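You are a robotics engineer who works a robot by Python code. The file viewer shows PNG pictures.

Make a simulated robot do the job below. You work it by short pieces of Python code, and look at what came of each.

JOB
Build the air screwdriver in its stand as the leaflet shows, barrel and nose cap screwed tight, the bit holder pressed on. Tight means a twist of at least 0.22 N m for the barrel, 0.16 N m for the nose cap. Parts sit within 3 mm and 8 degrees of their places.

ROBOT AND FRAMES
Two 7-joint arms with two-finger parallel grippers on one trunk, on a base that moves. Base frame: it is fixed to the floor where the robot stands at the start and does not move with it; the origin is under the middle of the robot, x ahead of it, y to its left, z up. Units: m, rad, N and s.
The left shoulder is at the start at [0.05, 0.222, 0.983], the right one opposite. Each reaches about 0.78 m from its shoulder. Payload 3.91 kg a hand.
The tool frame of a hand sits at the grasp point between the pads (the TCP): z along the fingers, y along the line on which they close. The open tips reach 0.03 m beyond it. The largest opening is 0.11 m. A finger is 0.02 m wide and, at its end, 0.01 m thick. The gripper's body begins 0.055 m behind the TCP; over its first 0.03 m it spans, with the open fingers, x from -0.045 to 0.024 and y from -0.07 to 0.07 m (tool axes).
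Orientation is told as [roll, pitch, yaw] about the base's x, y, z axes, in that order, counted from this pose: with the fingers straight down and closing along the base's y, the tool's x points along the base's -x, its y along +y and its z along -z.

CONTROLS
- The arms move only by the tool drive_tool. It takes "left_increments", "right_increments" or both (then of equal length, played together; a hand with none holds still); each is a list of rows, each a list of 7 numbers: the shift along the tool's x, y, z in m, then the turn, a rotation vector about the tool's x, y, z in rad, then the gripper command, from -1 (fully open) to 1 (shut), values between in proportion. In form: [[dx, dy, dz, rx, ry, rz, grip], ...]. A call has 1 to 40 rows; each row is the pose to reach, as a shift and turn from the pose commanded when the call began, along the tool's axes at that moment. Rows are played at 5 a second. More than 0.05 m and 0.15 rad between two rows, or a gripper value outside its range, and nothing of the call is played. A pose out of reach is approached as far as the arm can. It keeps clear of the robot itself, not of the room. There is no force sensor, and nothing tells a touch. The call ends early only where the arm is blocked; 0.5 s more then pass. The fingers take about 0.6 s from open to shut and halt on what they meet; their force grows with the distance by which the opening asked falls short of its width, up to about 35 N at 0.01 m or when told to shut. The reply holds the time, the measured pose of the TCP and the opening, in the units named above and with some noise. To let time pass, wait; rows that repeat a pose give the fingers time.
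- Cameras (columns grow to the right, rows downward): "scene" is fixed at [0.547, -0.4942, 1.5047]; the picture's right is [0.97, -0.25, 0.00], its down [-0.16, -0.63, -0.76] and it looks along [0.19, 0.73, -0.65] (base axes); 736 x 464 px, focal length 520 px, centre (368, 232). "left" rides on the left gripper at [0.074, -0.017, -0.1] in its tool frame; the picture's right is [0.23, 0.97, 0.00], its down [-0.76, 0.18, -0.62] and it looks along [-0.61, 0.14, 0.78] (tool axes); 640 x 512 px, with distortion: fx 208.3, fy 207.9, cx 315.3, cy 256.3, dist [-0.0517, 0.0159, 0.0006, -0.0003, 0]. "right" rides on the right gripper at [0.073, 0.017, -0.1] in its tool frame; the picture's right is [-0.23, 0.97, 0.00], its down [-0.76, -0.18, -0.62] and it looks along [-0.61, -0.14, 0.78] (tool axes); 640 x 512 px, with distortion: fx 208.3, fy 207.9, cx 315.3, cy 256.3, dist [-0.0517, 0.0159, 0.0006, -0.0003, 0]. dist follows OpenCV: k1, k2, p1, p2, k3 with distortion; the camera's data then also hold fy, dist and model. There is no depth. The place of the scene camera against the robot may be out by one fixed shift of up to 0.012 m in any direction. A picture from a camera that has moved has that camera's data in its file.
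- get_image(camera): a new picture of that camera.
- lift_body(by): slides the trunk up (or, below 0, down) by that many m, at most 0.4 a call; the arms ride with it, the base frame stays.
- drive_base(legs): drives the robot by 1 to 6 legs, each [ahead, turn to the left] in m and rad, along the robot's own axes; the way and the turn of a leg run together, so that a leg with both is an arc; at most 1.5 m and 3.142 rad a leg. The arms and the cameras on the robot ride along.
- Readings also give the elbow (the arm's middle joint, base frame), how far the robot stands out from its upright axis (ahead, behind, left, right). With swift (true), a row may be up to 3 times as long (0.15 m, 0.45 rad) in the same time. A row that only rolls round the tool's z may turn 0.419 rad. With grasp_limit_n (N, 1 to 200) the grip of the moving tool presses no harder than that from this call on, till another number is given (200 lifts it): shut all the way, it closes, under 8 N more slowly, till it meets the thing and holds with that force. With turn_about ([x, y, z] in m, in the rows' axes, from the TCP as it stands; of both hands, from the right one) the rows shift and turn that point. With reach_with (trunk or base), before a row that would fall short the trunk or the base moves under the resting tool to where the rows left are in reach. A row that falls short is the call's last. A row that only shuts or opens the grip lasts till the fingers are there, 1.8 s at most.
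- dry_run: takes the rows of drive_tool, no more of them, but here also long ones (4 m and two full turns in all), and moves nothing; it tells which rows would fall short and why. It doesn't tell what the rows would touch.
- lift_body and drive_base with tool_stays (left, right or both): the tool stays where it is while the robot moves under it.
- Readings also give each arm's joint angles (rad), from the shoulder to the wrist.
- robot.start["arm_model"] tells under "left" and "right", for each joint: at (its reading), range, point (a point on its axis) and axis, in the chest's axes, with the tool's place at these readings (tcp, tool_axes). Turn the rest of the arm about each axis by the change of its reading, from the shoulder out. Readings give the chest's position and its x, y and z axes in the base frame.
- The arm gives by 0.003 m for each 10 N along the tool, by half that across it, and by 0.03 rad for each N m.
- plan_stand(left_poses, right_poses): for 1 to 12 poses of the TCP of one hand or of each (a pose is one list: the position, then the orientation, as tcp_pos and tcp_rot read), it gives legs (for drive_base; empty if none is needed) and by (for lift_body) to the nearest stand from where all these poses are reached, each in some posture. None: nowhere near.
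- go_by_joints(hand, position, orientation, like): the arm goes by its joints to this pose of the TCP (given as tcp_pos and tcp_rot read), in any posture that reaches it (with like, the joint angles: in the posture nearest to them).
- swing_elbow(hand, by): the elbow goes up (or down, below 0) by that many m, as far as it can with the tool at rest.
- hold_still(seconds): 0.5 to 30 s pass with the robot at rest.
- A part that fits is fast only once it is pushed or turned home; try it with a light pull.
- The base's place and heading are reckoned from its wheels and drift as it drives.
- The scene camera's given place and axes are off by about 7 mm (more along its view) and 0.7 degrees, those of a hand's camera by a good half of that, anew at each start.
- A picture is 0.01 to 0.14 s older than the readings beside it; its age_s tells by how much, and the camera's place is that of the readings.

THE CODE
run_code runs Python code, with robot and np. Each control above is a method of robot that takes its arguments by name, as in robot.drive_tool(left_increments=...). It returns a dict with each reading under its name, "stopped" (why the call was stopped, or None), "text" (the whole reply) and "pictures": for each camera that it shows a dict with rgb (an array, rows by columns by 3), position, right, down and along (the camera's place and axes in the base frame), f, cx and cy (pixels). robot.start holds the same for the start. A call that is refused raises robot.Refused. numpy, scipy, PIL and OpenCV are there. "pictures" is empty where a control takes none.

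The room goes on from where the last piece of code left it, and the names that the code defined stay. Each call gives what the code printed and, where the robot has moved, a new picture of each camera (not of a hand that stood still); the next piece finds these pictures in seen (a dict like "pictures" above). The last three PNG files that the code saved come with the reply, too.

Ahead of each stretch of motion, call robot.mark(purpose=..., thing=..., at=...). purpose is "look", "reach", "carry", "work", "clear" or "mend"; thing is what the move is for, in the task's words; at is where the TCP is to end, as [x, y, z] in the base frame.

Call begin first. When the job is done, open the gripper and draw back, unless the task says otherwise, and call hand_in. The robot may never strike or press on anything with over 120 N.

Request:
begin()

```text
The code runs in /workdir/runs/start0.
time: 0.0
left_tcp_pos: [0.3717, 0.4227, 1.0536]
left_tcp_rot: [0.0, 0.001, 0.0]
left_grip_width: 0.11
left_joint angles: [-0.168, 2.194, 0.457, 1.478, 2.182, -1.831, 0.188]
left_elbow: [0.0973, 0.4579, 1.158]
right_tcp_pos: [0.4022, 0.0257, 1.0839]
right_tcp_rot: [-0.001, -0.003, -0.001]
right_grip_width: 0.11
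right_joint angles: [2.126, 0.026, -1.339, 1.1, -1.143, 2.011, -1.906]
right_elbow: [0.3011, -0.2127, 1.1424]
trunk travel left (down, up): [-0.225, 0.257]
robot x, y, heading: [0.0021, 0.0012, -0.003]
stands out: [0.448, 0.293, 0.527, 0.293]
chest position: [0.0005, 0.0007, 0.9835]
chest axes: [[1.0, 0.0, 0.0], [0.0, 1.0, 0.0], [0.0, 0.0, 1.0]]
at 0 s; pictures: scene, right, left
```

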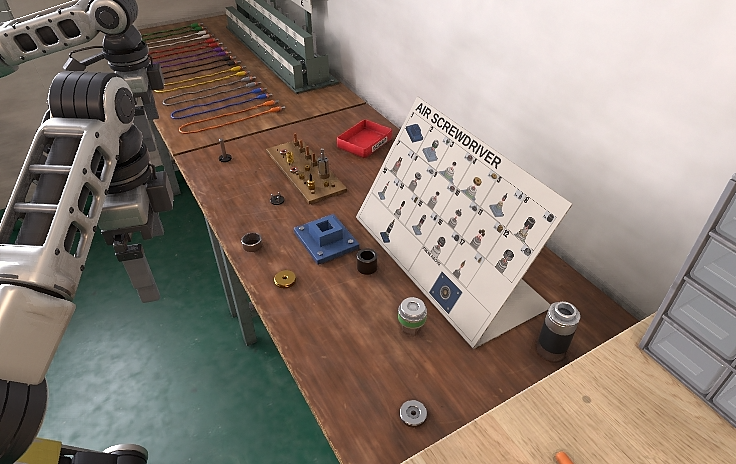

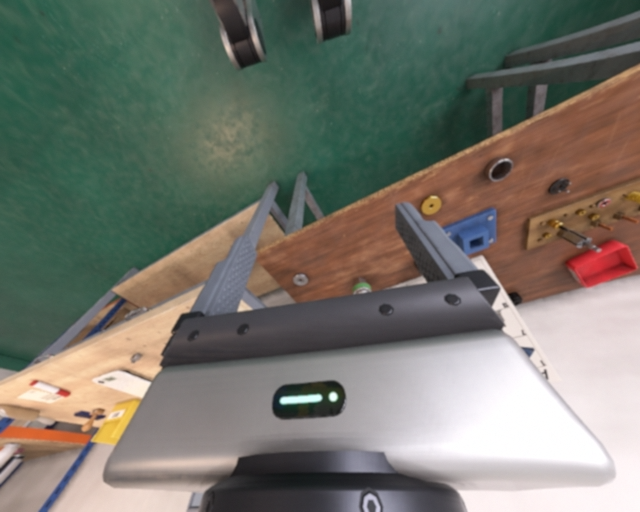

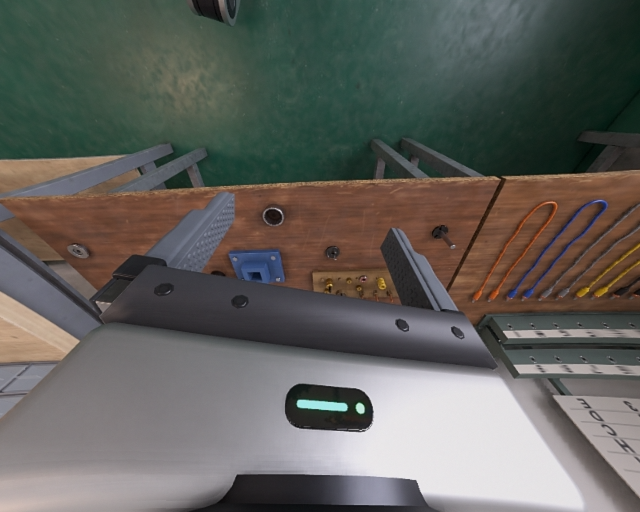

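```python
from PIL import Image
import cv2, json
print(robot.start.keys())
for k,v in robot.start.items():
    if k not in ('pictures',): print(k, v)
P=robot.start['pictures']
for c in P:
    print(c,{k:v for k,v in P[c].items() if k!='rgb'})
def crop(rgb,box,s,name):
    im=Image.fromarray(rgb).crop(box); im=im.resize((int(im.width*s),int(im.height*s)),Image.LANCZOS); im.save(name)
crop(P['scene']['rgb'],(350,85,590,360),4.5,'a.png')
crop(P['scene']['rgb'],(200,110,460,340),5,'b.png')
```

```text
dict_keys(['stopped', 'text', 'time', 'left_tcp_pos', 'left_tcp_rot', 'left_grip_width', 'left_joint angles', 'left_elbow', 'right_tcp_pos', 'right_tcp_rot', 'right_grip_width', 'right_joint angles', 'right_elbow', 'trunk travel left (down, up)', 'robot x, y, heading', 'stands out', 'chest position', 'chest axes', 'pictures', 'arm_model'])
stopped None
text time: 0.0
left_tcp_pos: [0.3717, 0.4227, 1.0536]
left_tcp_rot: [0.0, 0.001, 0.0]
left_grip_width: 0.11
left_joint angles: [-0.168, 2.194, 0.457, 1.478, 2.182, -1.831, 0.188]
left_elbow: [0.0973, 0.4579, 1.158]
right_tcp_pos: [0.4022, 0.0257, 1.0839]
right_tcp_rot: [-0.001, -0.003, -0.001]
right_grip_width: 0.11
right_joint angles: [2.126, 0.026, -1.339, 1.1, -1.143, 2.011, -1.906]
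right_elbow: [0.3011, -0.2127, 1.1424]
trunk travel left (down, up): [-0.225, 0.257]
robot x, y, heading: [0.0021, 0.0012, -0.003]
stands out: [0.448, 0.293, 0.527, 0.293]
chest position: [0.0005, 0.0007, 0.9835]
chest axes: [[1.0, 0.0, 0.0], [0.0, 1.0, 0.0], [0.0, 0.0, 1.0]]
time 0.0
left_tcp_pos [0.3717, 0.4227, 1.0536]
left_tcp_rot [0.0, 0.001, 0.0]
left_grip_width 0.11
left_joint angles [-0.168, 2.194, 0.457, 1.478, 2.182, -1.831, 0.188]
left_elbow [0.0973, 0.4579, 1.158]
right_tcp_pos [0.4022, 0.0257, 1.0839]
right_tcp_rot [-0.001, -0.003, -0.001]
right_grip_width 0.11
right_joint angles [2.126, 0.026, -1.339, 1.1, -1.143, 2.011, -1.906]
right_elbow [0.3011, -0.2127, 1.1424]
trunk travel left (down, up) [-0.225, 0.257]
robot x, y, heading [0.0021, 0.0012, -0.003]
stands out [0.448, 0.293, 0.527, 0.293]
chest position [0.0005, 0.0007, 0.9835]
chest axes [[1.0, 0.0, 0.0], [0.0, 1.0, 0.0], [0.0, 0.0, 1.0]]
arm_model {'left': {'at': [-0.16685, 2.1944, 0.45693, 1.47742, 2.18166, -1.8305, 0.18867], 'range': [[-1.15192, 2.96706], [-0.40143, 2.56563], [-2.56563, 2.56563], [0.03491, 2.51327], [-2.86234, 2.86234], [-2.00713, 2.00713], [-3.00197, 3.00197]], 'point': [[0.05, 0.1578, 0.0], [0.05, 0.2222, 0.0], [0.0587, 0.2947, 0.0514], [0.0978, 0.4587, 0.1755], [0.1854, 0.4586, 0.2102], [0.3713, 0.4232, 0.2605], [0.3714, 0.4232, 0.2055]], 'axis': [[0.0, -1.0, 0.0], [0.9861, 0.0, -0.1661], [-0.097, -0.8118, -0.5758], [0.3141, 0.524, -0.7917], [-0.9494, 0.1809, -0.2569], [-0.1871, -0.9823, 0.0], [-0.0001, 0.0, 1.0]], 'slides': [False, False, False, False, False, False, False], 'tcp': [0.3714, 0.4232, 0.0705], 'tool_axes': [[-1.0, -0.0005, -0.0001], [-0.0005, 1.0, 0.0], [0.0001, 0.0, -1.0]]}, 'right': {'at': [2.12616, 0.02688, -1.33954, 1.09921, -1.14371, 2.00992, -1.90607], 'range':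 [[-1.15192, 2.96706], [-0.40143, 2.56563], [-2.56563, 2.56563], [0.03491, 2.51327], [-2.86234, 2.86234], [-2.00713, 2.00713], [-3.00197, 3.00197]], 'point': [[0.05, -0.1578, 0.0], [0.05, -0.2222, 0.0], [0.1258, -0.2246, 0.0471], [0.3008, -0.2108, 0.161], [0.3443, -0.1413, 0.2077], [0.4027, 0.026, 0.291], [0.4027, 0.026, 0.236]], 'axis': [[0.0, -1.0, 0.0], [0.5272, 0.0, -0.8497], [0.8494, -0.0269, 0.527], [-0.5184, -0.2292, 0.8238], [0.298, 0.8546, 0.4253], [-0.9443, 0.3291, 0.0002], [-0.0002, 0.0002, -1.0]], 'slides': [False, False, False, False, False, False, False], 'tcp': [0.4026, 0.0261, 0.101], 'tool_axes': [[-1.0, 0.0, 0.0002], [0.0, 1.0, 0.0002], [-0.0002, 0.0002, -1.0]]}}
scene {'position': array([ 0.547 , -0.4942,  1.5047]), 'right': array([ 0.9677, -0.2523,  0.    ]), 'down': array([-0.1648, -0.6322, -0.7571]), 'along': array([ 0.191 ,  0.7326, -0.6533]), 'f': 519.5, 'cx': 368.0, 'cy': 232.0, 'age_s': 0.082}
right {'position': array([0.3289, 0.0431, 1.1846]), 'right': array([2.266e-01, 9.739e-01, 7.000e-04]), 'down': array([ 0.7632, -0.178 ,  0.6212]), 'along': array([ 0.6052, -0.1403, -0.7837]), 'f': 208.3, 'cx': 315.3, 'cy': 256.3, 'fy': 207.9, 'dist': array([-0.0517,  0.0159,  0.0006, -0.0003,  0.    ]), 'model': 'radial', 'age_s': 0.026}
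left {'position': array([0.2979, 0.405 , 1.1537]), 'right': array([-2.269e-01,  9.739e-01, -7.000e-04]), 'down': array([0.7626, 0.1782, 0.6219]), 'along': array([ 0.6057,  0.1406, -0.7831]), 'f': 208.3, 'cx': 315.3, 'cy': 256.3, 'fy': 207.9, 'dist': array([-0.0517,  0.0159,  0.0006, -0.0003,  0.    ]), 'model': 'radial', 'age_s': 0.041}
at 0 s; pictures: a.png, b.png
```

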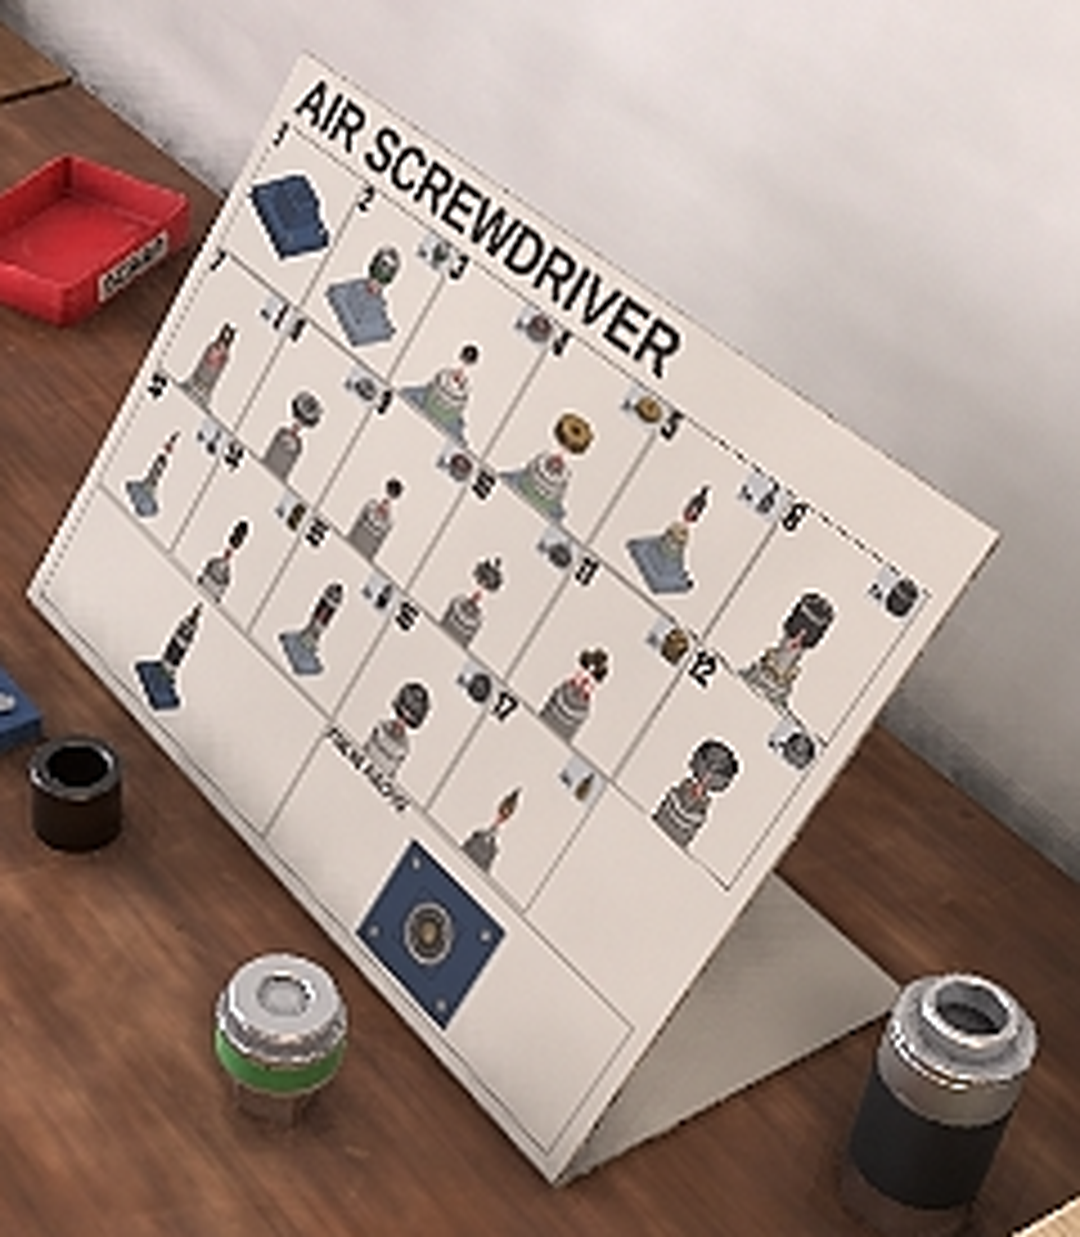

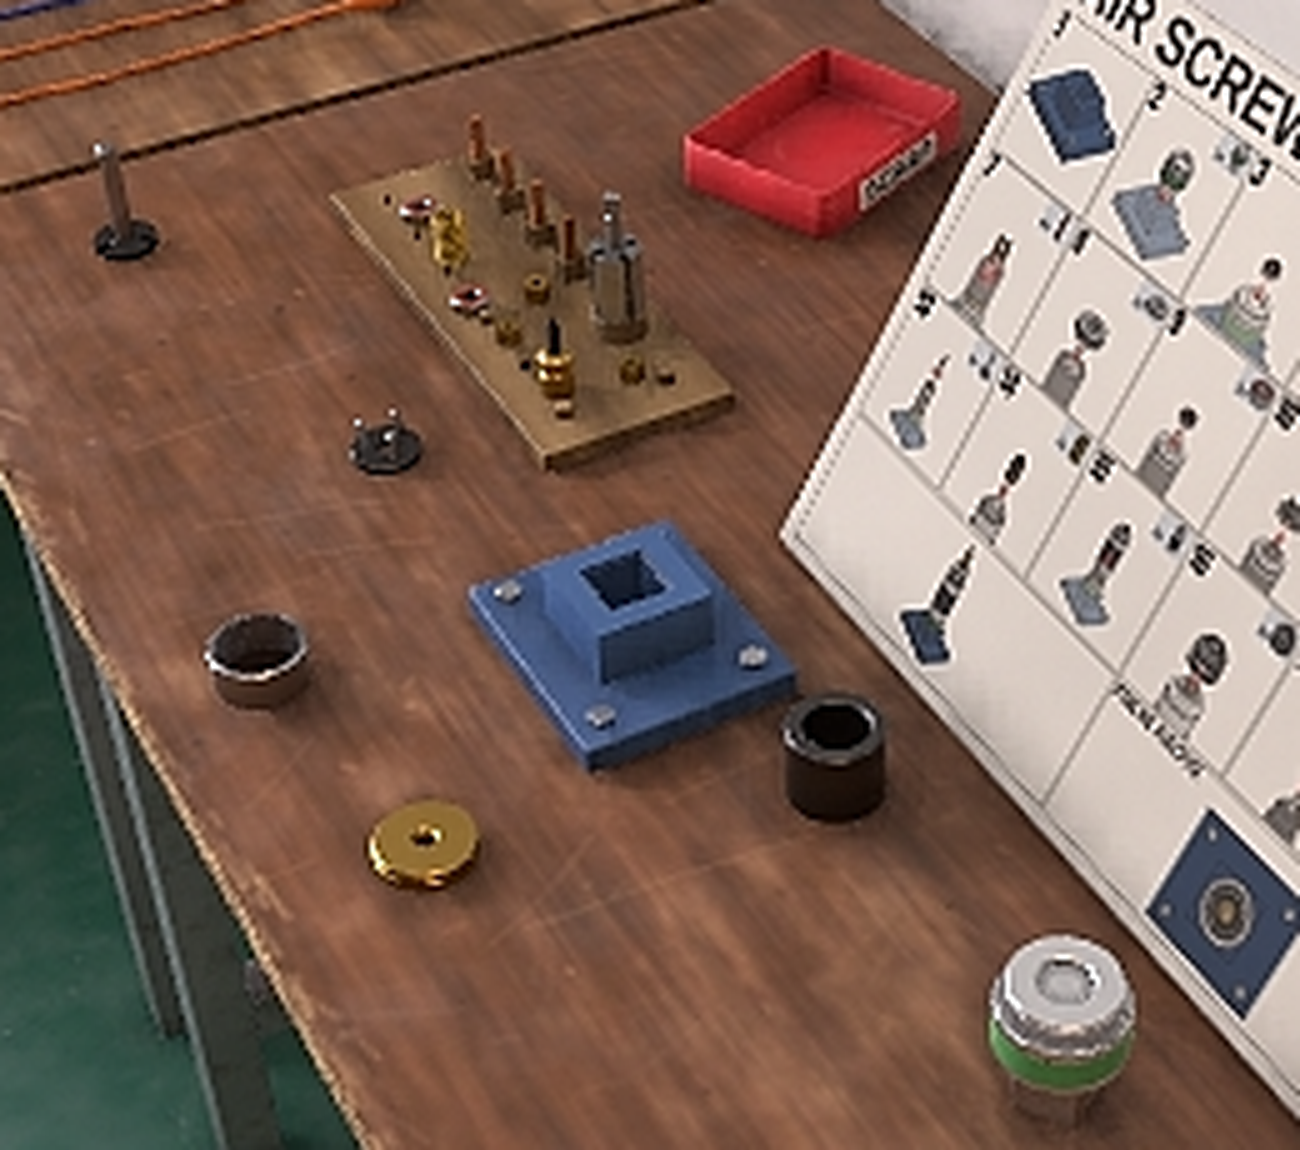

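```python
from scipy.spatial.transform import Rotation as Rot
np.set_printoptions(precision=4,suppress=True,linewidth=160)
def Kof(p):
    return np.array([[p['f'],0,p['cx']],[0,p.get('fy',p['f']),p['cy']],[0,0,1.]])
def Rof(p):
    R=np.array([p['right'],p['down'],p['along']],float).T
    U,S,Vt=np.linalg.svd(R); return U@Vt
def ray(p,u,v):
    if 'dist' in p:
        xy=cv2.undistortPointsIter(np.array([[[u,v]]],float),Kof(p),np.array(p['dist'],float),None,None,(3,100,1e-10))[0,0]
    else: xy=[(u-p['cx'])/p['f'],(v-p['cy'])/p['f']]
    d=Rof(p)@np.array([xy[0],xy[1],1]); return np.array(p['position'],float),d/np.linalg.norm(d)
def proj(p,X):
    X=np.atleast_2d(np.array(X,float)); c=(X-np.array(p['position']))@Rof(p)
    x=c[:,0]/c[:,2]; y=c[:,1]/c[:,2]
    if 'dist' in p:
        k1,k2,p1,p2,k3=p['dist']; r2=x*x+y*y; g=1+k1*r2+k2*r2*r2+k3*r2**3
        x,y=x*g+2*p1*x*y+p2*(r2+2*x*x), y*g+p1*(r2+2*y*y)+2*p2*x*y
    return np.stack([p['f']*x+p['cx'],p.get('fy',p['f'])*y+p['cy']],1)
def onz(p,u,v,z):
    o,d=ray(p,u,v); return o+d*(z-o[2])/d[2]
def tri(obs):
    A=np.zeros((3,3));b=np.zeros(3);rs=[]
    for p,u,v in obs:
        o,d=ray(p,u,v);M=np.eye(3)-np.outer(d,d);A+=M;b+=M@o;rs.append((o,M))
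    X=np.linalg.solve(A,b); return X,[round(float(np.linalg.norm(M@(X-o))),4) for o,M in rs]
def avg(cam,n=8):
    ims=[robot.get_image(camera=cam)['pictures'][cam] for i in range(n)]
    p=dict(ims[0]); p['rgb']=np.mean([i['rgb'].astype(float) for i in ims],0).round().astype(np.uint8)
    for k in ('position','right','down','along'): p[k]=np.mean([i[k] for i in ims],0)
    return p
S0=avg('scene',10);L0=avg('left',6);R0=avg('right',6)
for n,s,l,r in [('ring',(251,240),(273,215),(501,169)),('carrier',(277,199),(333,253),(559,186)),('plate',(412,411),(79,251),(301,280)),('stand hole',(324.6,226),(256,276),(478,243)),('brass',(285,277.5),None,(431,205)),('spindle base',(225,158),(440,232),None)]:
    ob=[(S0,*s)]+([(L0,*l)] if l else [])+([(R0,*r)] if r else [])
    print(n,*tri(ob))
src=np.float32([[417.5,96.5],[572.5,204],[473.5,348],[356,217]])
M=cv2.getPerspectiveTransform(src,np.float32([[0,0],[1400,0],[1400,1050],[0,1050]]))
Image.fromarray(cv2.warpPerspective(S0['rgb'],M,(1400,1050),flags=cv2.INTER_LANCZOS4)).save('a.png')
crop(R0['rgb'],(400,130,640,330),5,'b.png')
crop(L0['rgb'],(210,180,480,320),5,'c.png')
```

```text
ring [0.5132 0.3669 0.7721] [0.0019, 0.0047, 0.0047]
carrier [0.5869 0.5155 0.7575] [0.0007, 0.0016, 0.0023]
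plate [ 0.722  -0.0929  0.7631] [0.001, 0.0054, 0.0056]
stand hole [0.6703 0.3459 0.7959] [0.0021, 0.0037, 0.0053]
brass [0.5703 0.2461 0.7637] [0.0012, 0.0012]
spindle base [0.4752 0.741  0.7495] [0.0001, 0.0001]
at 0 s; pictures: a.png, b.png, c.png
```

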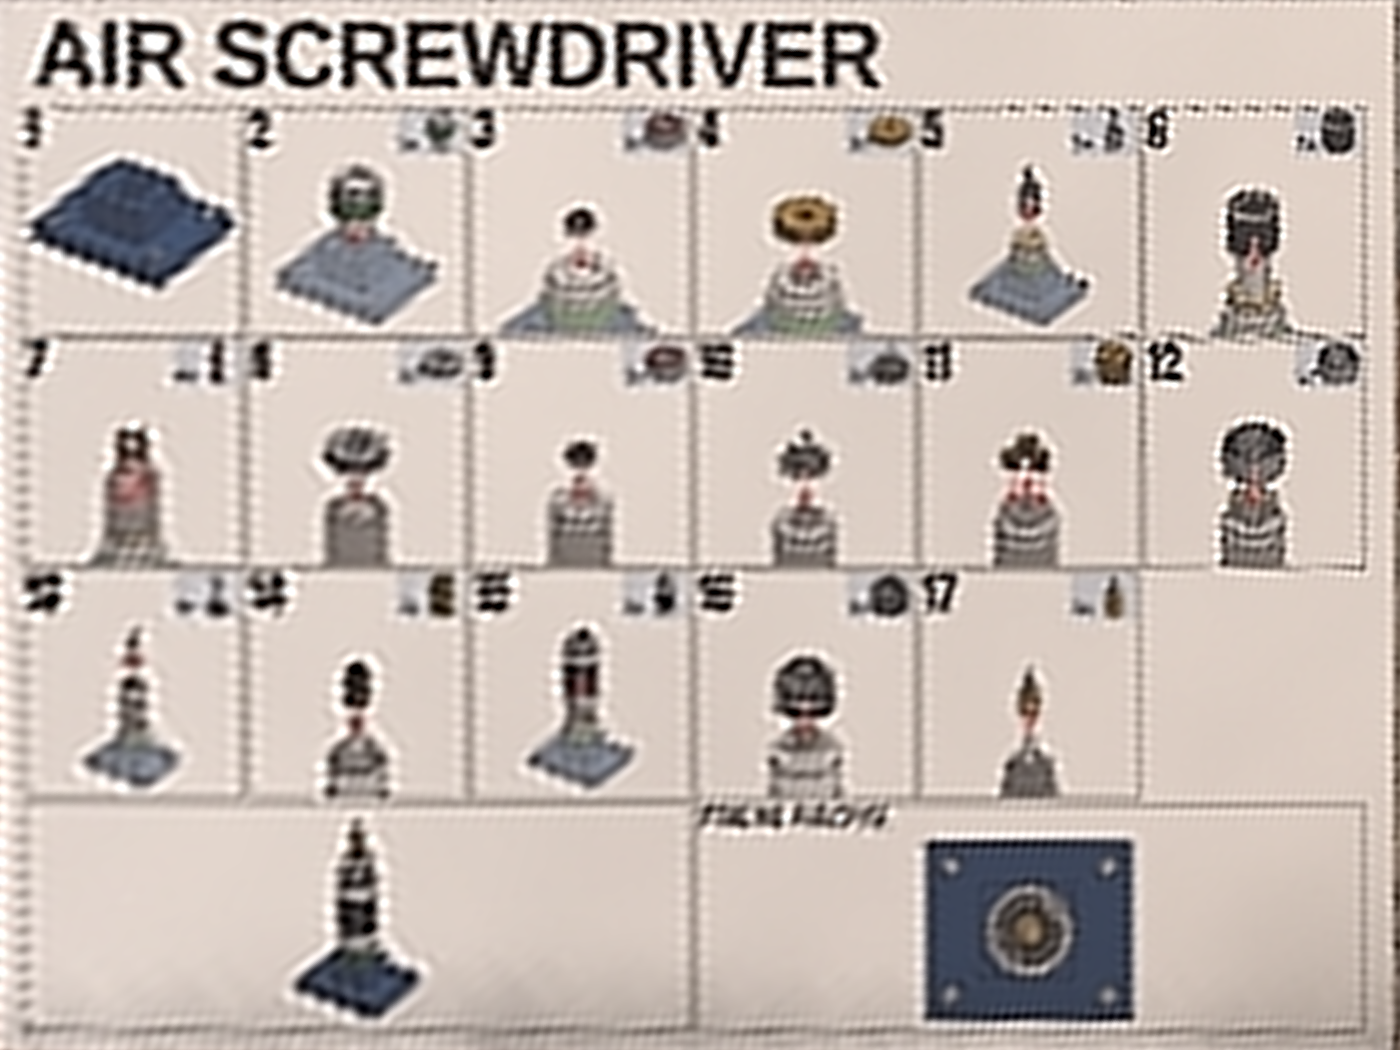

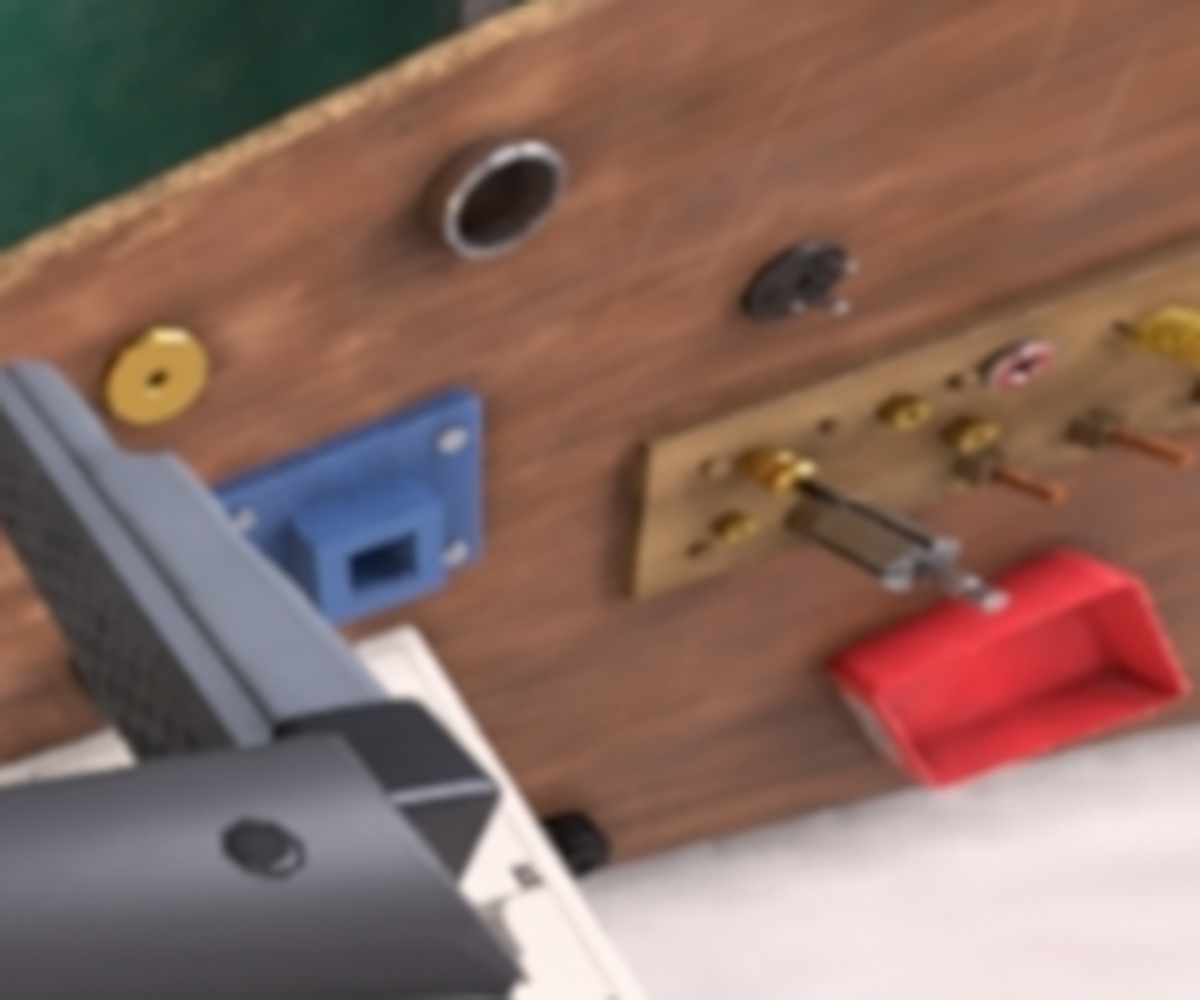

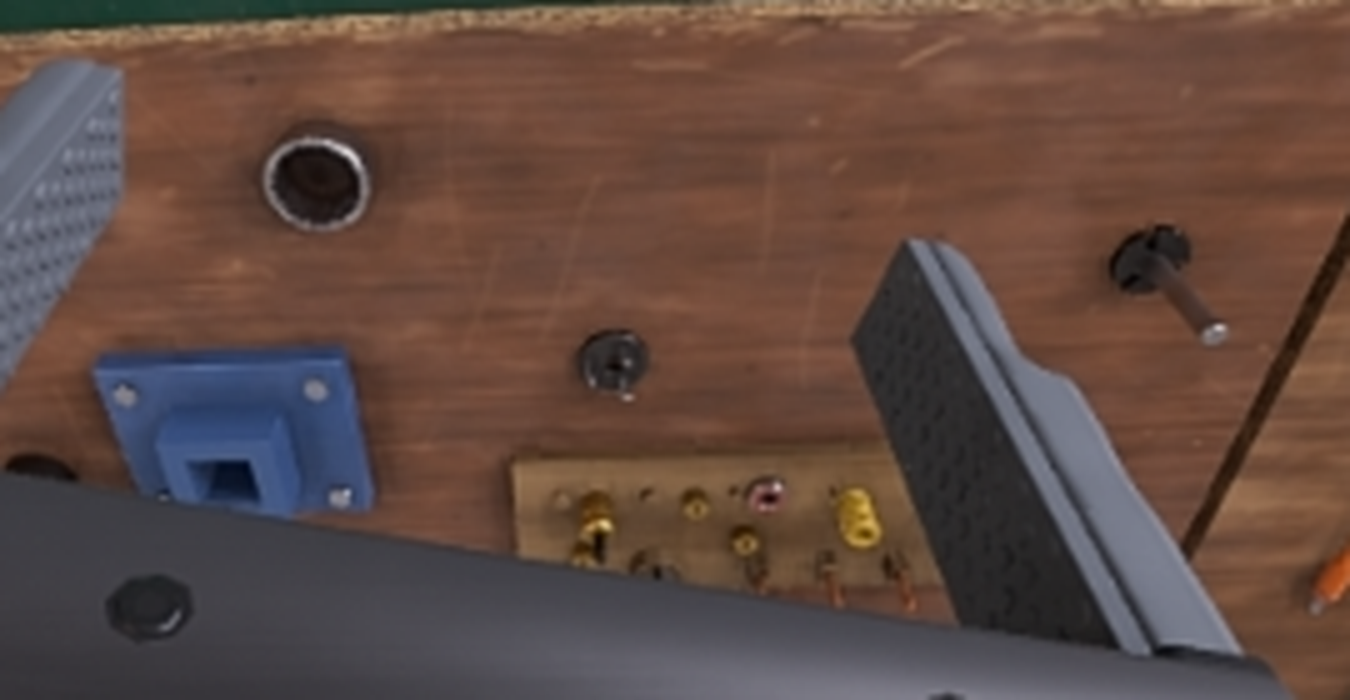

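```python
zt=0.752
for n,uv in dict(edge1=(175,157),edge2=(250,308),edge3=(340,460),back1=(367,102),back2=(640,320),leafBL=(356,217),leafBR=(473.5,348),leafback=(549,305),housing=(412,328),barrel=(552,352),cyl=(367,268),brass=(285,280),plate=(413,413),ring=(251,245),carrier=(277,200),spindle=(225,158),tray1=(266,149.5),tray2=(309,203),tray3=(347,191),red1=(337,147),red2=(364,157),red3=(391,137),stand1=(294,231),stand2=(318,264),stand3=(359,248)).items():
    print(n,onz(S0,*uv,zt))
print('cap',onz(R0,515,299,zt+0.012))
print('leaf TL',tri([(S0,417.5,96.5),(R0,548,378)]))
print('leaf BL',tri([(S0,356,217),(R0,482,255)]))
print('other bench corner',tri([(S0,403,462),(R0,258,250)]), onz(S0,403,462,0.9),onz(S0,640,320,0.9))
for uv in [(79,251),(0,199),(500,177),(400,180),(175,148),(205,151)]: print(uv,onz(L0,*uv,zt))
# top view
def topview(p,x0,x1,y0,y1,z,res):
    xs=np.arange(x1,x0,-res); ys=np.arange(y1,y0,-res)
    X,Y=np.meshgrid(xs,ys,indexing='ij'); uv=proj(p,np.stack([X.ravel(),Y.ravel(),np.full(X.size,z)],1)).astype(np.float32).reshape(*X.shape,2)
    return cv2.remap(p['rgb'],uv[...,0],uv[...,1],cv2.INTER_CUBIC)
Image.fromarray(topview(S0,0.2,1.2,-0.4,1.0,zt,0.001)).save('a.png')
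Image.fromarray(R0['rgb']).resize((1280,1024),Image.LANCZOS).save('b.png')
Image.fromarray(S0['rgb']).resize((1472,928),Image.LANCZOS).save('c.png')
```

```text
edge1 [0.3468 0.7754 0.752 ]
edge2 [0.4949 0.1928 0.752 ]
edge3 [ 0.5978 -0.1362  0.752 ]
back1 [0.9208 0.9521 0.752 ]
back2 [ 1.192 -0.019  0.752]
leafBL [0.7537 0.4078 0.752 ]
leafBR [0.868  0.0002 0.752 ]
leafback [1.0473 0.0566 0.752 ]
housing [0.7771 0.0699 0.752 ]
barrel [ 0.9975 -0.0423  0.752 ]
cyl [0.7365 0.2409 0.752 ]
brass [0.569  0.2494 0.752 ]
plate [ 0.7254 -0.0916  0.752 ]
ring [0.5122 0.372  0.752 ]
carrier [0.5863 0.5179 0.752 ]
spindle [0.4754 0.7368 0.752 ]
tray1 [0.5854 0.7519 0.752 ]
tray2 [0.6582 0.487  0.752 ]
tray3 [0.7561 0.511  0.752 ]
red1 [0.7748 0.7158 0.752 ]
red2 [0.8339 0.6484 0.752 ]
red3 [0.9329 0.7295 0.752 ]
stand1 [0.6088 0.3946 0.752 ]
stand2 [0.6413 0.2779 0.752 ]
stand3 [0.7352 0.304  0.752 ]
cap [0.9706 0.5547 0.764 ]
leaf TL (array([0.8896, 0.4192, 1.0206]), [0.0066, 0.0066])
leaf BL (array([0.752 , 0.3995, 0.7601]), [0.001, 0.001])
other bench corner (array([ 0.6576, -0.1746,  0.7346]), [0.0354, 0.0354]) [ 0.6591 -0.2277  0.9   ] [ 1.0652 -0.1124  0.9   ]
(79, 251) [ 0.7266 -0.1052  0.752 ]
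(0, 199) [ 0.6084 -0.1927  0.752 ]
(500, 177) [0.3346 0.7819 0.752 ]
(400, 180) [0.388  0.5935 0.752 ]
(175, 148) [0.4249 0.1778 0.752 ]
(205, 151) [0.4188 0.2305 0.752 ]
at 0 s; pictures: a.png, b.png, c.png
```

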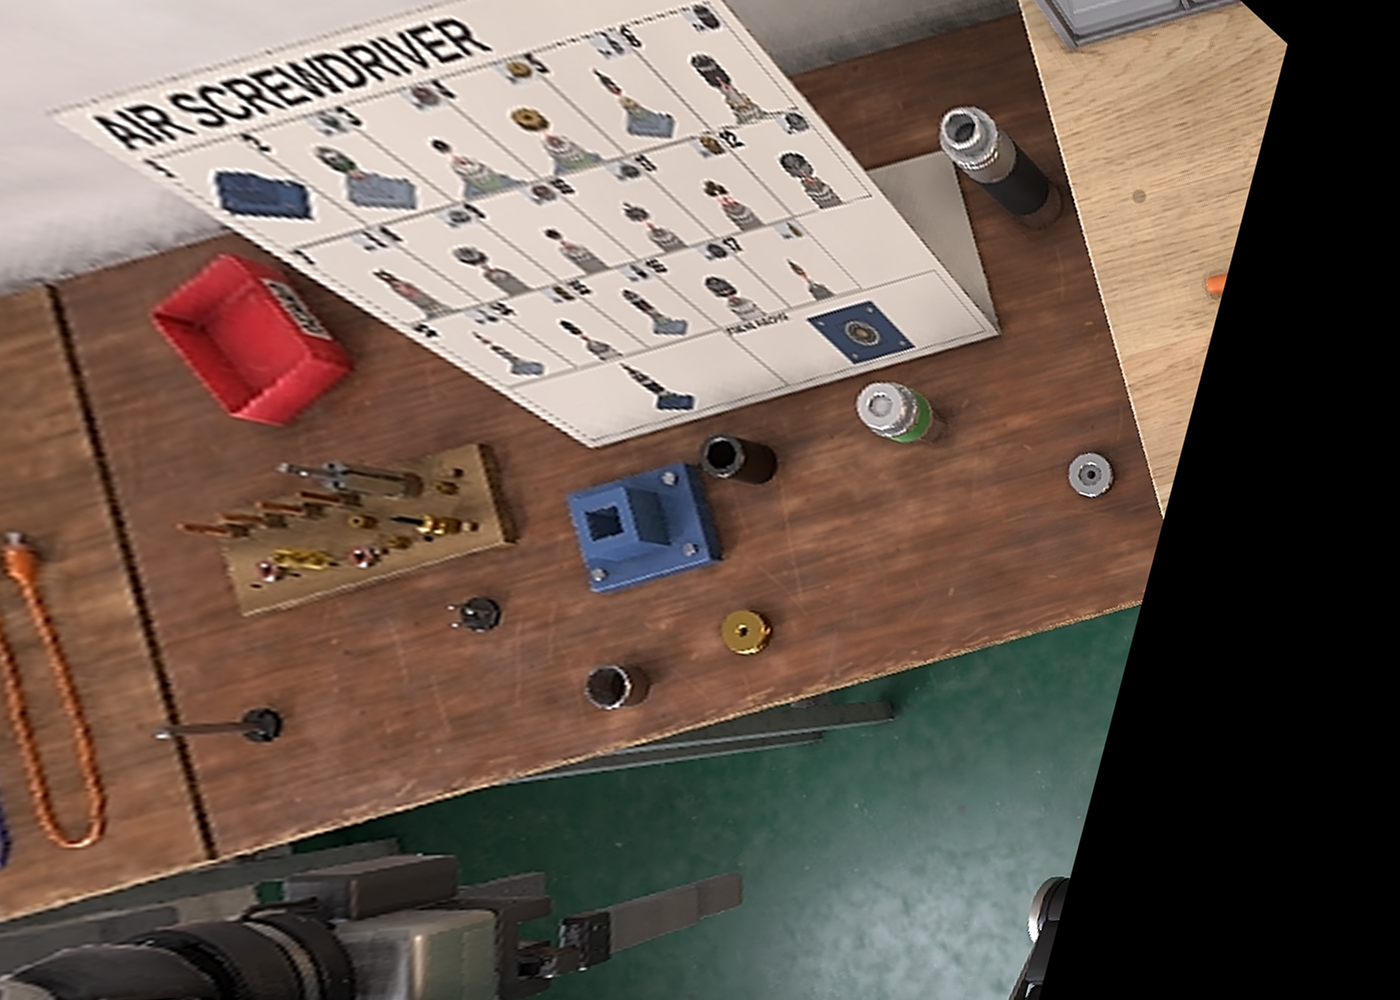

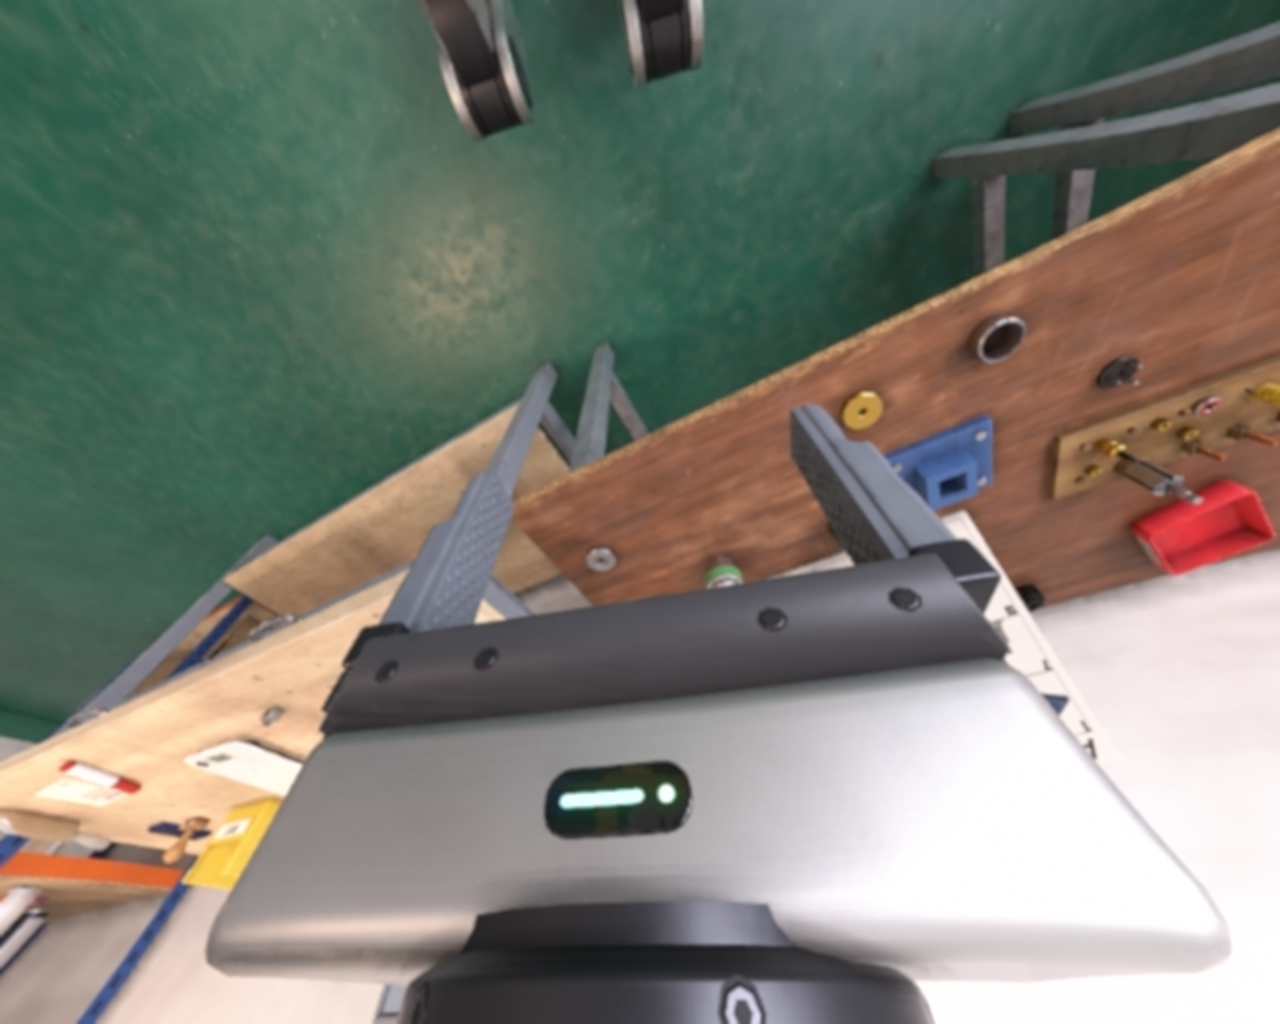

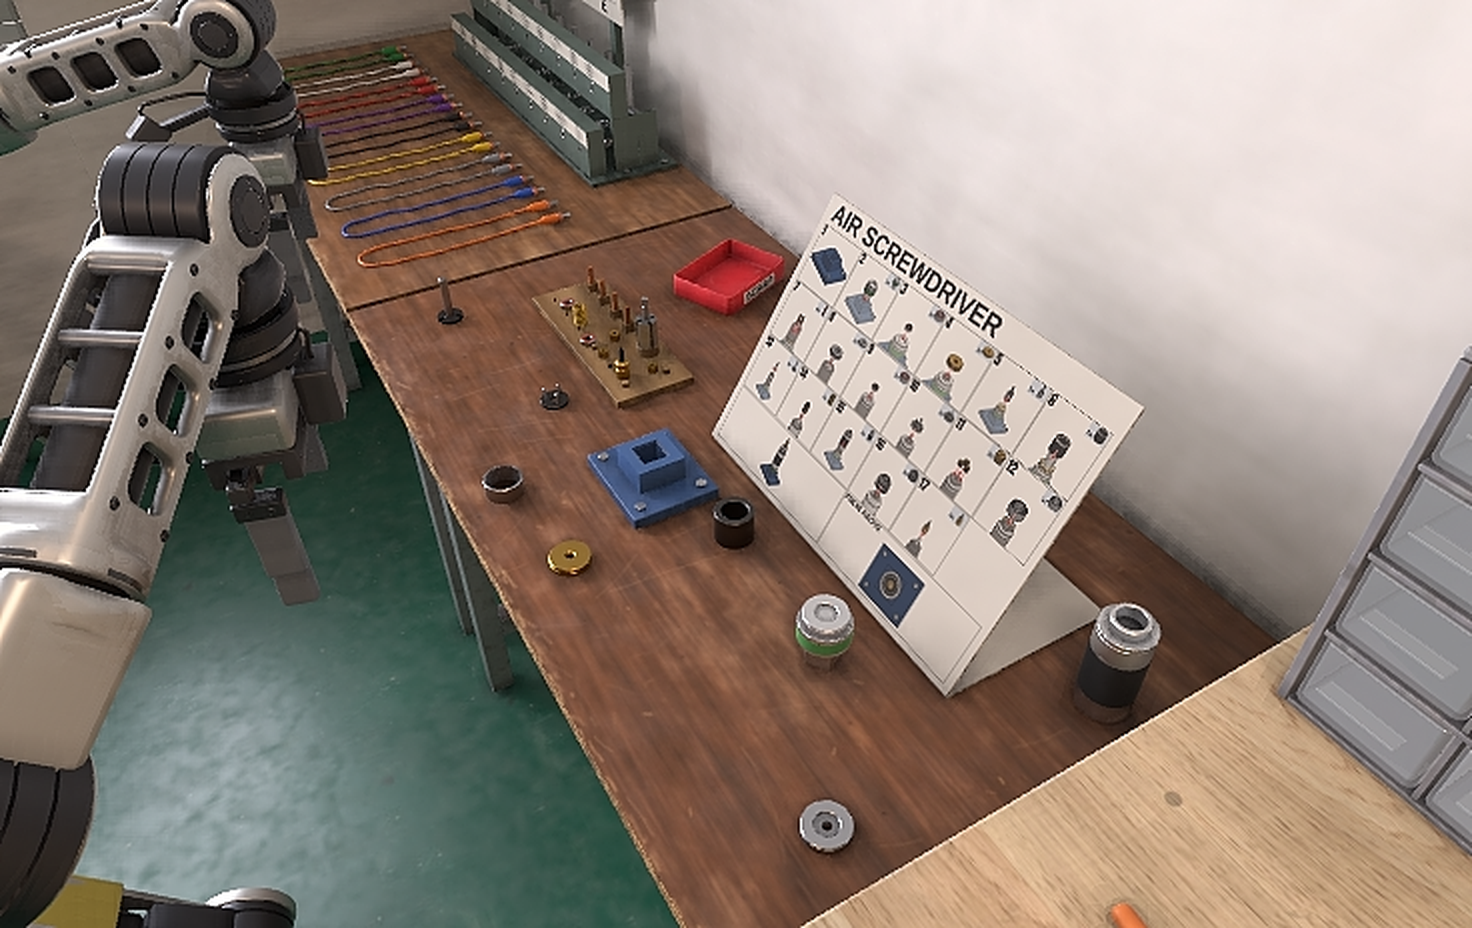

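```python
TH=np.radians(15.4); U=np.array([np.cos(TH),np.sin(TH),0]); V=np.array([-np.sin(TH),np.cos(TH),0]); Z=np.array([0,0,1.])
def uv2(u,v,z): return U*u+V*v+Z*z
def touv(X): X=np.array(X); return np.stack([X@U,X@V,X[...,2]],-1)
R_DOWN=np.diag([-1.,1,-1])
def rpy2R(r): return Rot.from_euler('xyz',r).as_matrix()@R_DOWN
def R2rpy(R): return Rot.from_matrix(R@R_DOWN.T).as_euler('xyz')
print('wheels',onz(R0,243,48,0.06),onz(R0,332,22,0.06),onz(L0,215,8,0.06))
print('legs',touv(onz(R0,470,81,0)),touv(onz(R0,302,174,0)),touv(onz(R0,273,183,0)),touv(onz(L0,377,141,0)),touv(onz(S0,248,346,0)))
cap=[0.9706,0.5547,0.775]; bar=[0.9975,-0.0423,0.84]; st=[0.67,0.346,0.85]
for name,kw in dict(cap=dict(left_poses=[cap+[0,0,TH]]),bar=dict(right_poses=[bar+[0,0,TH]]),both=dict(left_poses=[cap+[0,0,TH],st+[0,0,TH]],right_poses=[bar+[0,0,TH],st+[0,0,TH]]),
   main=dict(left_poses=[st+[0,0,TH],[0.475,0.737,0.79,0,0,TH],[0.72,0.56,0.79,0,0,TH]],right_poses=[st+[0,0,TH],[0.725,-0.092,0.78,0,0,TH]])).items():
    r=robot.plan_stand(**kw); print(name,r['text'])
print([a for a in dir(robot) if not a.startswith('_')])
```

```text
wheels [ 0.1137 -0.1972  0.06  ] [0.1249 0.1555 0.06  ] [0.1348 0.0044 0.06  ]
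legs [0.6041 0.5917 0.    ] [ 0.6047 -0.2789  0.    ] [ 0.5685 -0.4499  0.    ] [0.5885 0.6102 0.    ] [ 0.5925  0.5663 -0.    ]
cap legs: [[0.0, 0.895], [0.4802, 0.0], [0.0, -1.943]]
by: -0.1
bar legs: [[0.0, 0.197], [0.3824, 0.0], [0.0, 0.326]]
by: 0.0
both legs: None
by: None
main legs: [[0.0, 0.644], [0.375, 0.0], [0.0, -0.644]]
by: 0.0
['Refused', 'start']
at 0 s; pictures: scene
```

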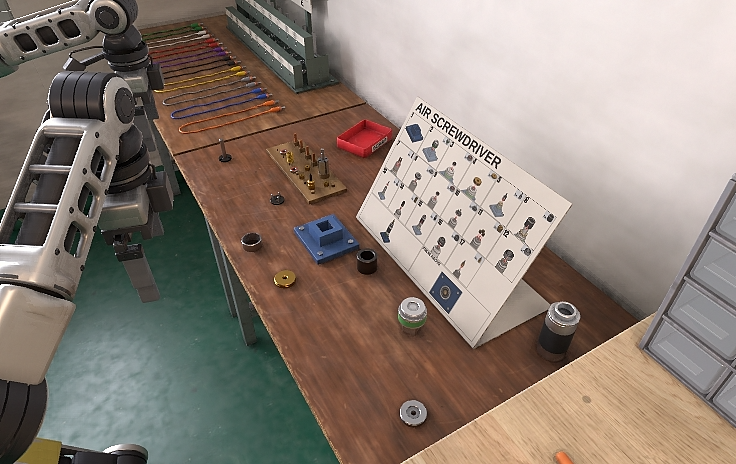

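```python
from scipy.optimize import least_squares
AM=robot.start['arm_model']
def fk(hand,q,full=False):
    m=AM[hand]; R=np.eye(3); t=np.zeros(3); pts=[]
    for i in range(7):
        a=np.array(m['axis'][i]);a=a/np.linalg.norm(a);p=np.array(m['point'][i])
        pts.append(R@p+t)
        Ri=Rot.from_rotvec(a*(q[i]-m['at'][i])).as_matrix()
        t=t+R@(p-Ri@p); R=R@Ri
    T=R@np.array(m['tcp'])+t; Rt=R@np.array(m['tool_axes']).T
    return (T,Rt,np.array(pts)) if full else (T,Rt)
def ik(hand,p,R,q0,w=1e-3):
    rg=np.array(AM[hand]['range'])
    def f(q):
        T,Rt=fk(hand,q); return np.r_[T-p,0.2*Rot.from_matrix(Rt@R.T).as_rotvec(),w*(q-q0)]
    s=least_squares(f,np.clip(q0,rg[:,0]+.021,rg[:,1]-.021),bounds=(rg[:,0]+.02,rg[:,1]-.02))
    return s.x,np.linalg.norm(s.fun[:6])
for lift in (0.05,0.15):
  print('lift',lift)
  for hand,lst in dict(right=[('hous',.768,-.139,.82),('brass',.615,.089,.78),('plate',.675,-.281,.78),('st',.738,.156,.84),('sthi',.738,.156,1.08)],left=[('ring',.593,.223,.78),('spin',.654,.584,.8),('tray',.85,.35,.8),('tray2',.85,.55,.8),('st',.738,.156,.84),('sthi',.738,.156,1.08)]).items():
    for n,u,v,z in lst:
        q,e=ik(hand,np.array([u-.31,v-.14,z-.9835-lift]),R_DOWN,np.array(AM[hand]['at']))
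        print(hand,n,round(e,4),q.round(2),fk(hand,q,True)[2][3].round(2))
```

```text
lift 0.05
right hous 0.0 [ 1.61  0.98 -1.7   1.72 -1.56  1.47 -2.4 ] [ 0.23 -0.46  0.  ]
right brass 0.0 [ 1.49  0.46 -1.73  2.15 -1.74  1.45 -1.43] [ 0.32 -0.34 -0.03]
right plate 0.0 [ 1.61  1.47 -1.83  1.88 -1.63  1.36 -2.73] [ 0.1  -0.52 -0.  ]
right st 0.0 [ 1.63  0.19 -1.65  1.55 -1.52  1.5  -1.79] [ 0.35 -0.26  0.01]
right sthi 0.0 [ 2.02  0.09 -1.39  1.2  -1.21  1.92 -1.93] [ 0.32 -0.23  0.13]
left ring 0.0358 [-1.13  2.55  0.91  2.37  1.53 -0.93  1.67] [0.29 0.38 0.1 ]
left spin 0.0 [-0.4   1.55  0.26  1.91  1.51 -1.45  0.34] [ 0.07  0.52 -0.01]
left tray 0.035 [-1.13  2.55  0.76  1.51  2.01 -0.97  0.66] [0.29 0.38 0.09]
left tray2 0.0004 [-1.13  2.55  0.32  1.06  2.5  -1.04 -0.05] [0.28 0.38 0.09]
left st 0.0839 [-1.13  2.55  1.09  1.99  1.8  -0.97  1.27] [0.29 0.37 0.1 ]
left sthi 0.0836 [-1.    2.55  1.57  1.74  2.08 -1.51  1.21] [0.27 0.37 0.14]
lift 0.15
right hous 0.0 [ 1.45  0.92 -1.8   1.63 -1.67  1.24 -2.4 ] [ 0.24 -0.45 -0.03]
right brass 0.0 [ 1.29  0.43 -1.87  2.01 -1.99  1.32 -1.47] [ 0.32 -0.33 -0.08]
right plate 0.0 [ 1.42  1.35 -1.95  1.75 -1.71  1.06 -2.7 ] [ 0.13 -0.51 -0.02]
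right st 0.0 [ 1.46  0.17 -1.77  1.48 -1.66  1.34 -1.8 ] [ 0.34 -0.25 -0.04]
right sthi 0.0 [ 1.85  0.17 -1.48  1.44 -1.31  1.74 -1.84] [ 0.33 -0.25  0.08]
left ring 0.0879 [-1.13  2.55  0.57  2.35  1.27 -0.6   1.7 ] [0.29 0.38 0.09]
left spin 0.0 [-0.88  1.86  0.22  1.8   1.62 -0.87  0.37] [0.13 0.51 0.04]
left tray 0.0814 [-1.13  2.55  0.53  1.64  1.97 -0.61  0.7 ] [0.29 0.38 0.09]
left tray2 0.0484 [-1.13  2.55  0.15  1.32  2.55 -0.61 -0.03] [0.28 0.39 0.09]
left st 0.1191 [-1.13  2.55  0.84  2.05  1.67 -0.69  1.3 ] [0.29 0.38 0.1 ]
left sthi 0.0706 [-1.13  2.55  1.47  1.86  1.94 -1.37  1.25] [0.28 0.37 0.11]
at 0 s; pictures: none, as the robot has not moved
```

```python
rng=np.random.default_rng(0)
def ikall(hand,p,R,n=30):
    rg=np.array(AM[hand]['range']); out=[]
    for i in range(n):
        q0=rng.uniform(rg[:,0],rg[:,1]); q,e=ik(hand,p,R,q0,1e-4)
        if e<1e-3: out.append((min((q-rg[:,0]).min(),(rg[:,1]-q).min()),q,fk(hand,q,True)[2][3]))
    return sorted(out,key=lambda t:-t[0])
for m,q,el in ikall('left',np.array([.738-.31,.016,.84-1.0835]),R_DOWN): print(round(m,2),q.round(2),el.round(2))
print()
for m,q,el in ikall('left',np.array([.8-.31,.3,.80-1.0835]),R_DOWN): print(round(m,2),q.round(2),el.round(2))
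```

```text
0.62 [ 1.73  0.24 -1.95  1.61 -1.42  1.23 -1.82] [0.34 0.27 0.04]
0.54 [ 1.5   0.29 -1.66  1.61 -1.64  1.47 -1.81] [ 0.34  0.29 -0.02]
0.39 [ 1.35  0.29 -1.47  1.61 -1.78  1.62 -1.83] [ 0.33  0.29 -0.06]
0.23 [ 1.18  0.26 -1.26  1.61  1.2  -1.78  1.26] [ 0.32  0.28 -0.11]
0.17 [ 1.12  0.24 -1.19  1.61  1.13 -1.83  1.23] [ 0.32  0.27 -0.12]
0.08 [ 1.03  0.19 -1.06  1.61  1.02 -1.93  1.18] [ 0.31  0.26 -0.14]
0.05 [ 2.15 -0.09 -2.52  1.61  2.42 -0.75  1.01] [0.31 0.18 0.15]
0.02 [ 0.97  0.16 -0.99  1.61  0.94 -1.99  1.14] [ 0.3   0.25 -0.16]
0.02 [ 0.97  0.16 -0.99  1.61  0.94 -1.99  1.14] [ 0.3   0.25 -0.16]
0.02 [ 0.97  0.16 -0.99  1.61  0.94 -1.99  1.14] [ 0.3   0.25 -0.16]
0.02 [ 0.97  0.16 -0.99  1.61  0.94 -1.99  1.14] [ 0.3   0.25 -0.16]

0.69 [ 1.48  0.9  -1.75  1.5   1.53 -1.32  0.61] [ 0.25  0.44 -0.02]
0.58 [ 1.64  0.87 -1.99  1.5   1.65 -1.21  0.61] [0.26 0.44 0.01]
0.58 [ 1.31  0.9  -1.49  1.5   1.42 -1.43  0.6 ] [ 0.24  0.44 -0.05]
0.46 [ 1.71  0.85 -2.09  1.5  -1.44  1.16 -2.54] [0.26 0.43 0.02]
0.44 [ 1.73  0.84 -2.13  1.5   1.72 -1.14  0.6 ] [0.26 0.43 0.02]
0.17 [ 1.89  0.74 -2.4   1.5   1.9  -1.    0.56] [0.27 0.41 0.06]
0.16 [ 0.77  0.68 -0.6   1.5   0.92 -1.85  0.42] [ 0.23  0.4  -0.16]
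0.05 [ 0.68  0.55 -0.38  1.5   0.72 -1.96  0.31] [ 0.23  0.37 -0.19]
0.02 [-1.13  2.54  0.46  1.5   2.15 -0.83  0.46] [0.28 0.38 0.09]
0.02 [ 1.85 -0.38  2.34  1.5   1.19  0.96  2.25] [0.32 0.12 0.07]
0.02 [ 1.96 -0.26  2.55  1.5   0.96  0.82  2.35] [0.33 0.16 0.09]
0.02 [ 0.87 -0.38  0.8   1.5   2.29  1.89  2.41] [ 0.27  0.12 -0.17]
0.02 [ 1.96 -0.26  2.55  1.5   0.96  0.82  2.35] [0.33 0.16 0.09]
0.02 [ 0.77 -0.28  0.62  1.5   2.48  1.99  2.52] [ 0.26  0.15 -0.2 ]
0.02 [ 1.85 -0.38  2.34  1.5   1.19  0.96  2.25] [0.32 0.12 0.06]
0.02 [ 0.87 -0.38  0.8   1.5   2.29  1.89  2.41] [ 0.27  0.12 -0.17]
0.02 [ 1.85 -0.38  2.34  1.5  -1.95 -0.96 -0.89] [0.32 0.12 0.07]
0.02 [ 1.96 -0.26  2.55  1.5   0.96  0.82  2.35] [0.33 0.16 0.09]
0.02 [ 1.85 -0.38  2.34  1.5   1.19  0.96  2.25] [0.32 0.12 0.06]
0.02 [ 1.96  0.67 -2.55  1.5  -1.12  0.92 -2.63] [0.28 0.4  0.08]
0.02 [ 1.85 -0.38  2.34  1.5   1.19  0.96  2.25] [0.32 0.12 0.06]
0.02 [ 1.96 -0.26  2.55  1.5  -2.18 -0.82 -0.79] [0.33 0.16 0.09]
0.02 [ 0.66  0.51 -0.33  1.5   0.66 -1.99  0.28] [ 0.23  0.36 -0.2 ]
at 0 s; pictures: none, as the robot has not moved
```

```python
tgt=uv2(0.31,0.14,0); a=np.arctan2(tgt[1],tgt[0]); d=np.hypot(*tgt[:2])
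robot.mark(purpose='reach',thing='the stand and the parts on the bench',at=[0.643,0.349,1.18])
r=robot.drive_base(legs=[[0,float(a)+0.003],[float(d),0],[0,float(TH-a)]]); print(r['text'])
r=robot.lift_body(by=0.1); print(r['text'])
```

```text
time: 5.5
left_tcp_pos: [0.5035, 0.7351, 1.0529]
left_tcp_rot: [0.0, 0.0, 0.282]
left_grip_width: 0.11
left_joint angles: [-0.166, 2.196, 0.457, 1.478, 2.182, -1.831, 0.19]
left_elbow: [0.2302, 0.6946, 1.1597]
right_tcp_pos: [0.6412, 0.3626, 1.0843]
right_tcp_rot: [0.002, -0.001, 0.283]
right_grip_width: 0.11
right_joint angles: [2.126, 0.028, -1.339, 1.103, -1.143, 2.009, -1.904]
right_elbow: [0.6133, 0.1066, 1.1478]
trunk travel left (down, up): [-0.225, 0.257]
robot x, y, heading: [0.2655, 0.2238, 0.281]
stands out: [0.447, 0.293, 0.527, 0.293]
chest position: [0.2638, 0.2262, 0.9828]
chest axes: [[0.961, 0.2767, 0.0001], [-0.2767, 0.961, -0.0002], [-0.0002, 0.0001, 1.0]]
time: 7.2
left_tcp_pos: [0.5037, 0.7359, 1.1533]
left_tcp_rot: [0.0, 0.0, 0.282]
left_grip_width: 0.11
left_joint angles: [-0.168, 2.194, 0.457, 1.48, 2.182, -1.829, 0.19]
left_elbow: [0.2311, 0.697, 1.2576]
right_tcp_pos: [0.6429, 0.3618, 1.1827]
right_tcp_rot: [0.0, 0.001, 0.279]
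right_grip_width: 0.11
right_joint angles: [2.124, 0.03, -1.339, 1.107, -1.143, 2.009, -1.902]
right_elbow: [0.6117, 0.1047, 1.2417]
trunk travel left (down, up): [-0.325, 0.157]
robot x, y, heading: [0.2655, 0.2238, 0.279]
stands out: [0.448, 0.293, 0.527, 0.293]
chest position: [0.264, 0.2262, 1.0828]
chest axes: [[0.9611, 0.2763, -0.0001], [-0.2763, 0.9611, -0.0001], [0.0001, 0.0001, 1.0]]
at 7 s; pictures: scene, right, left
```

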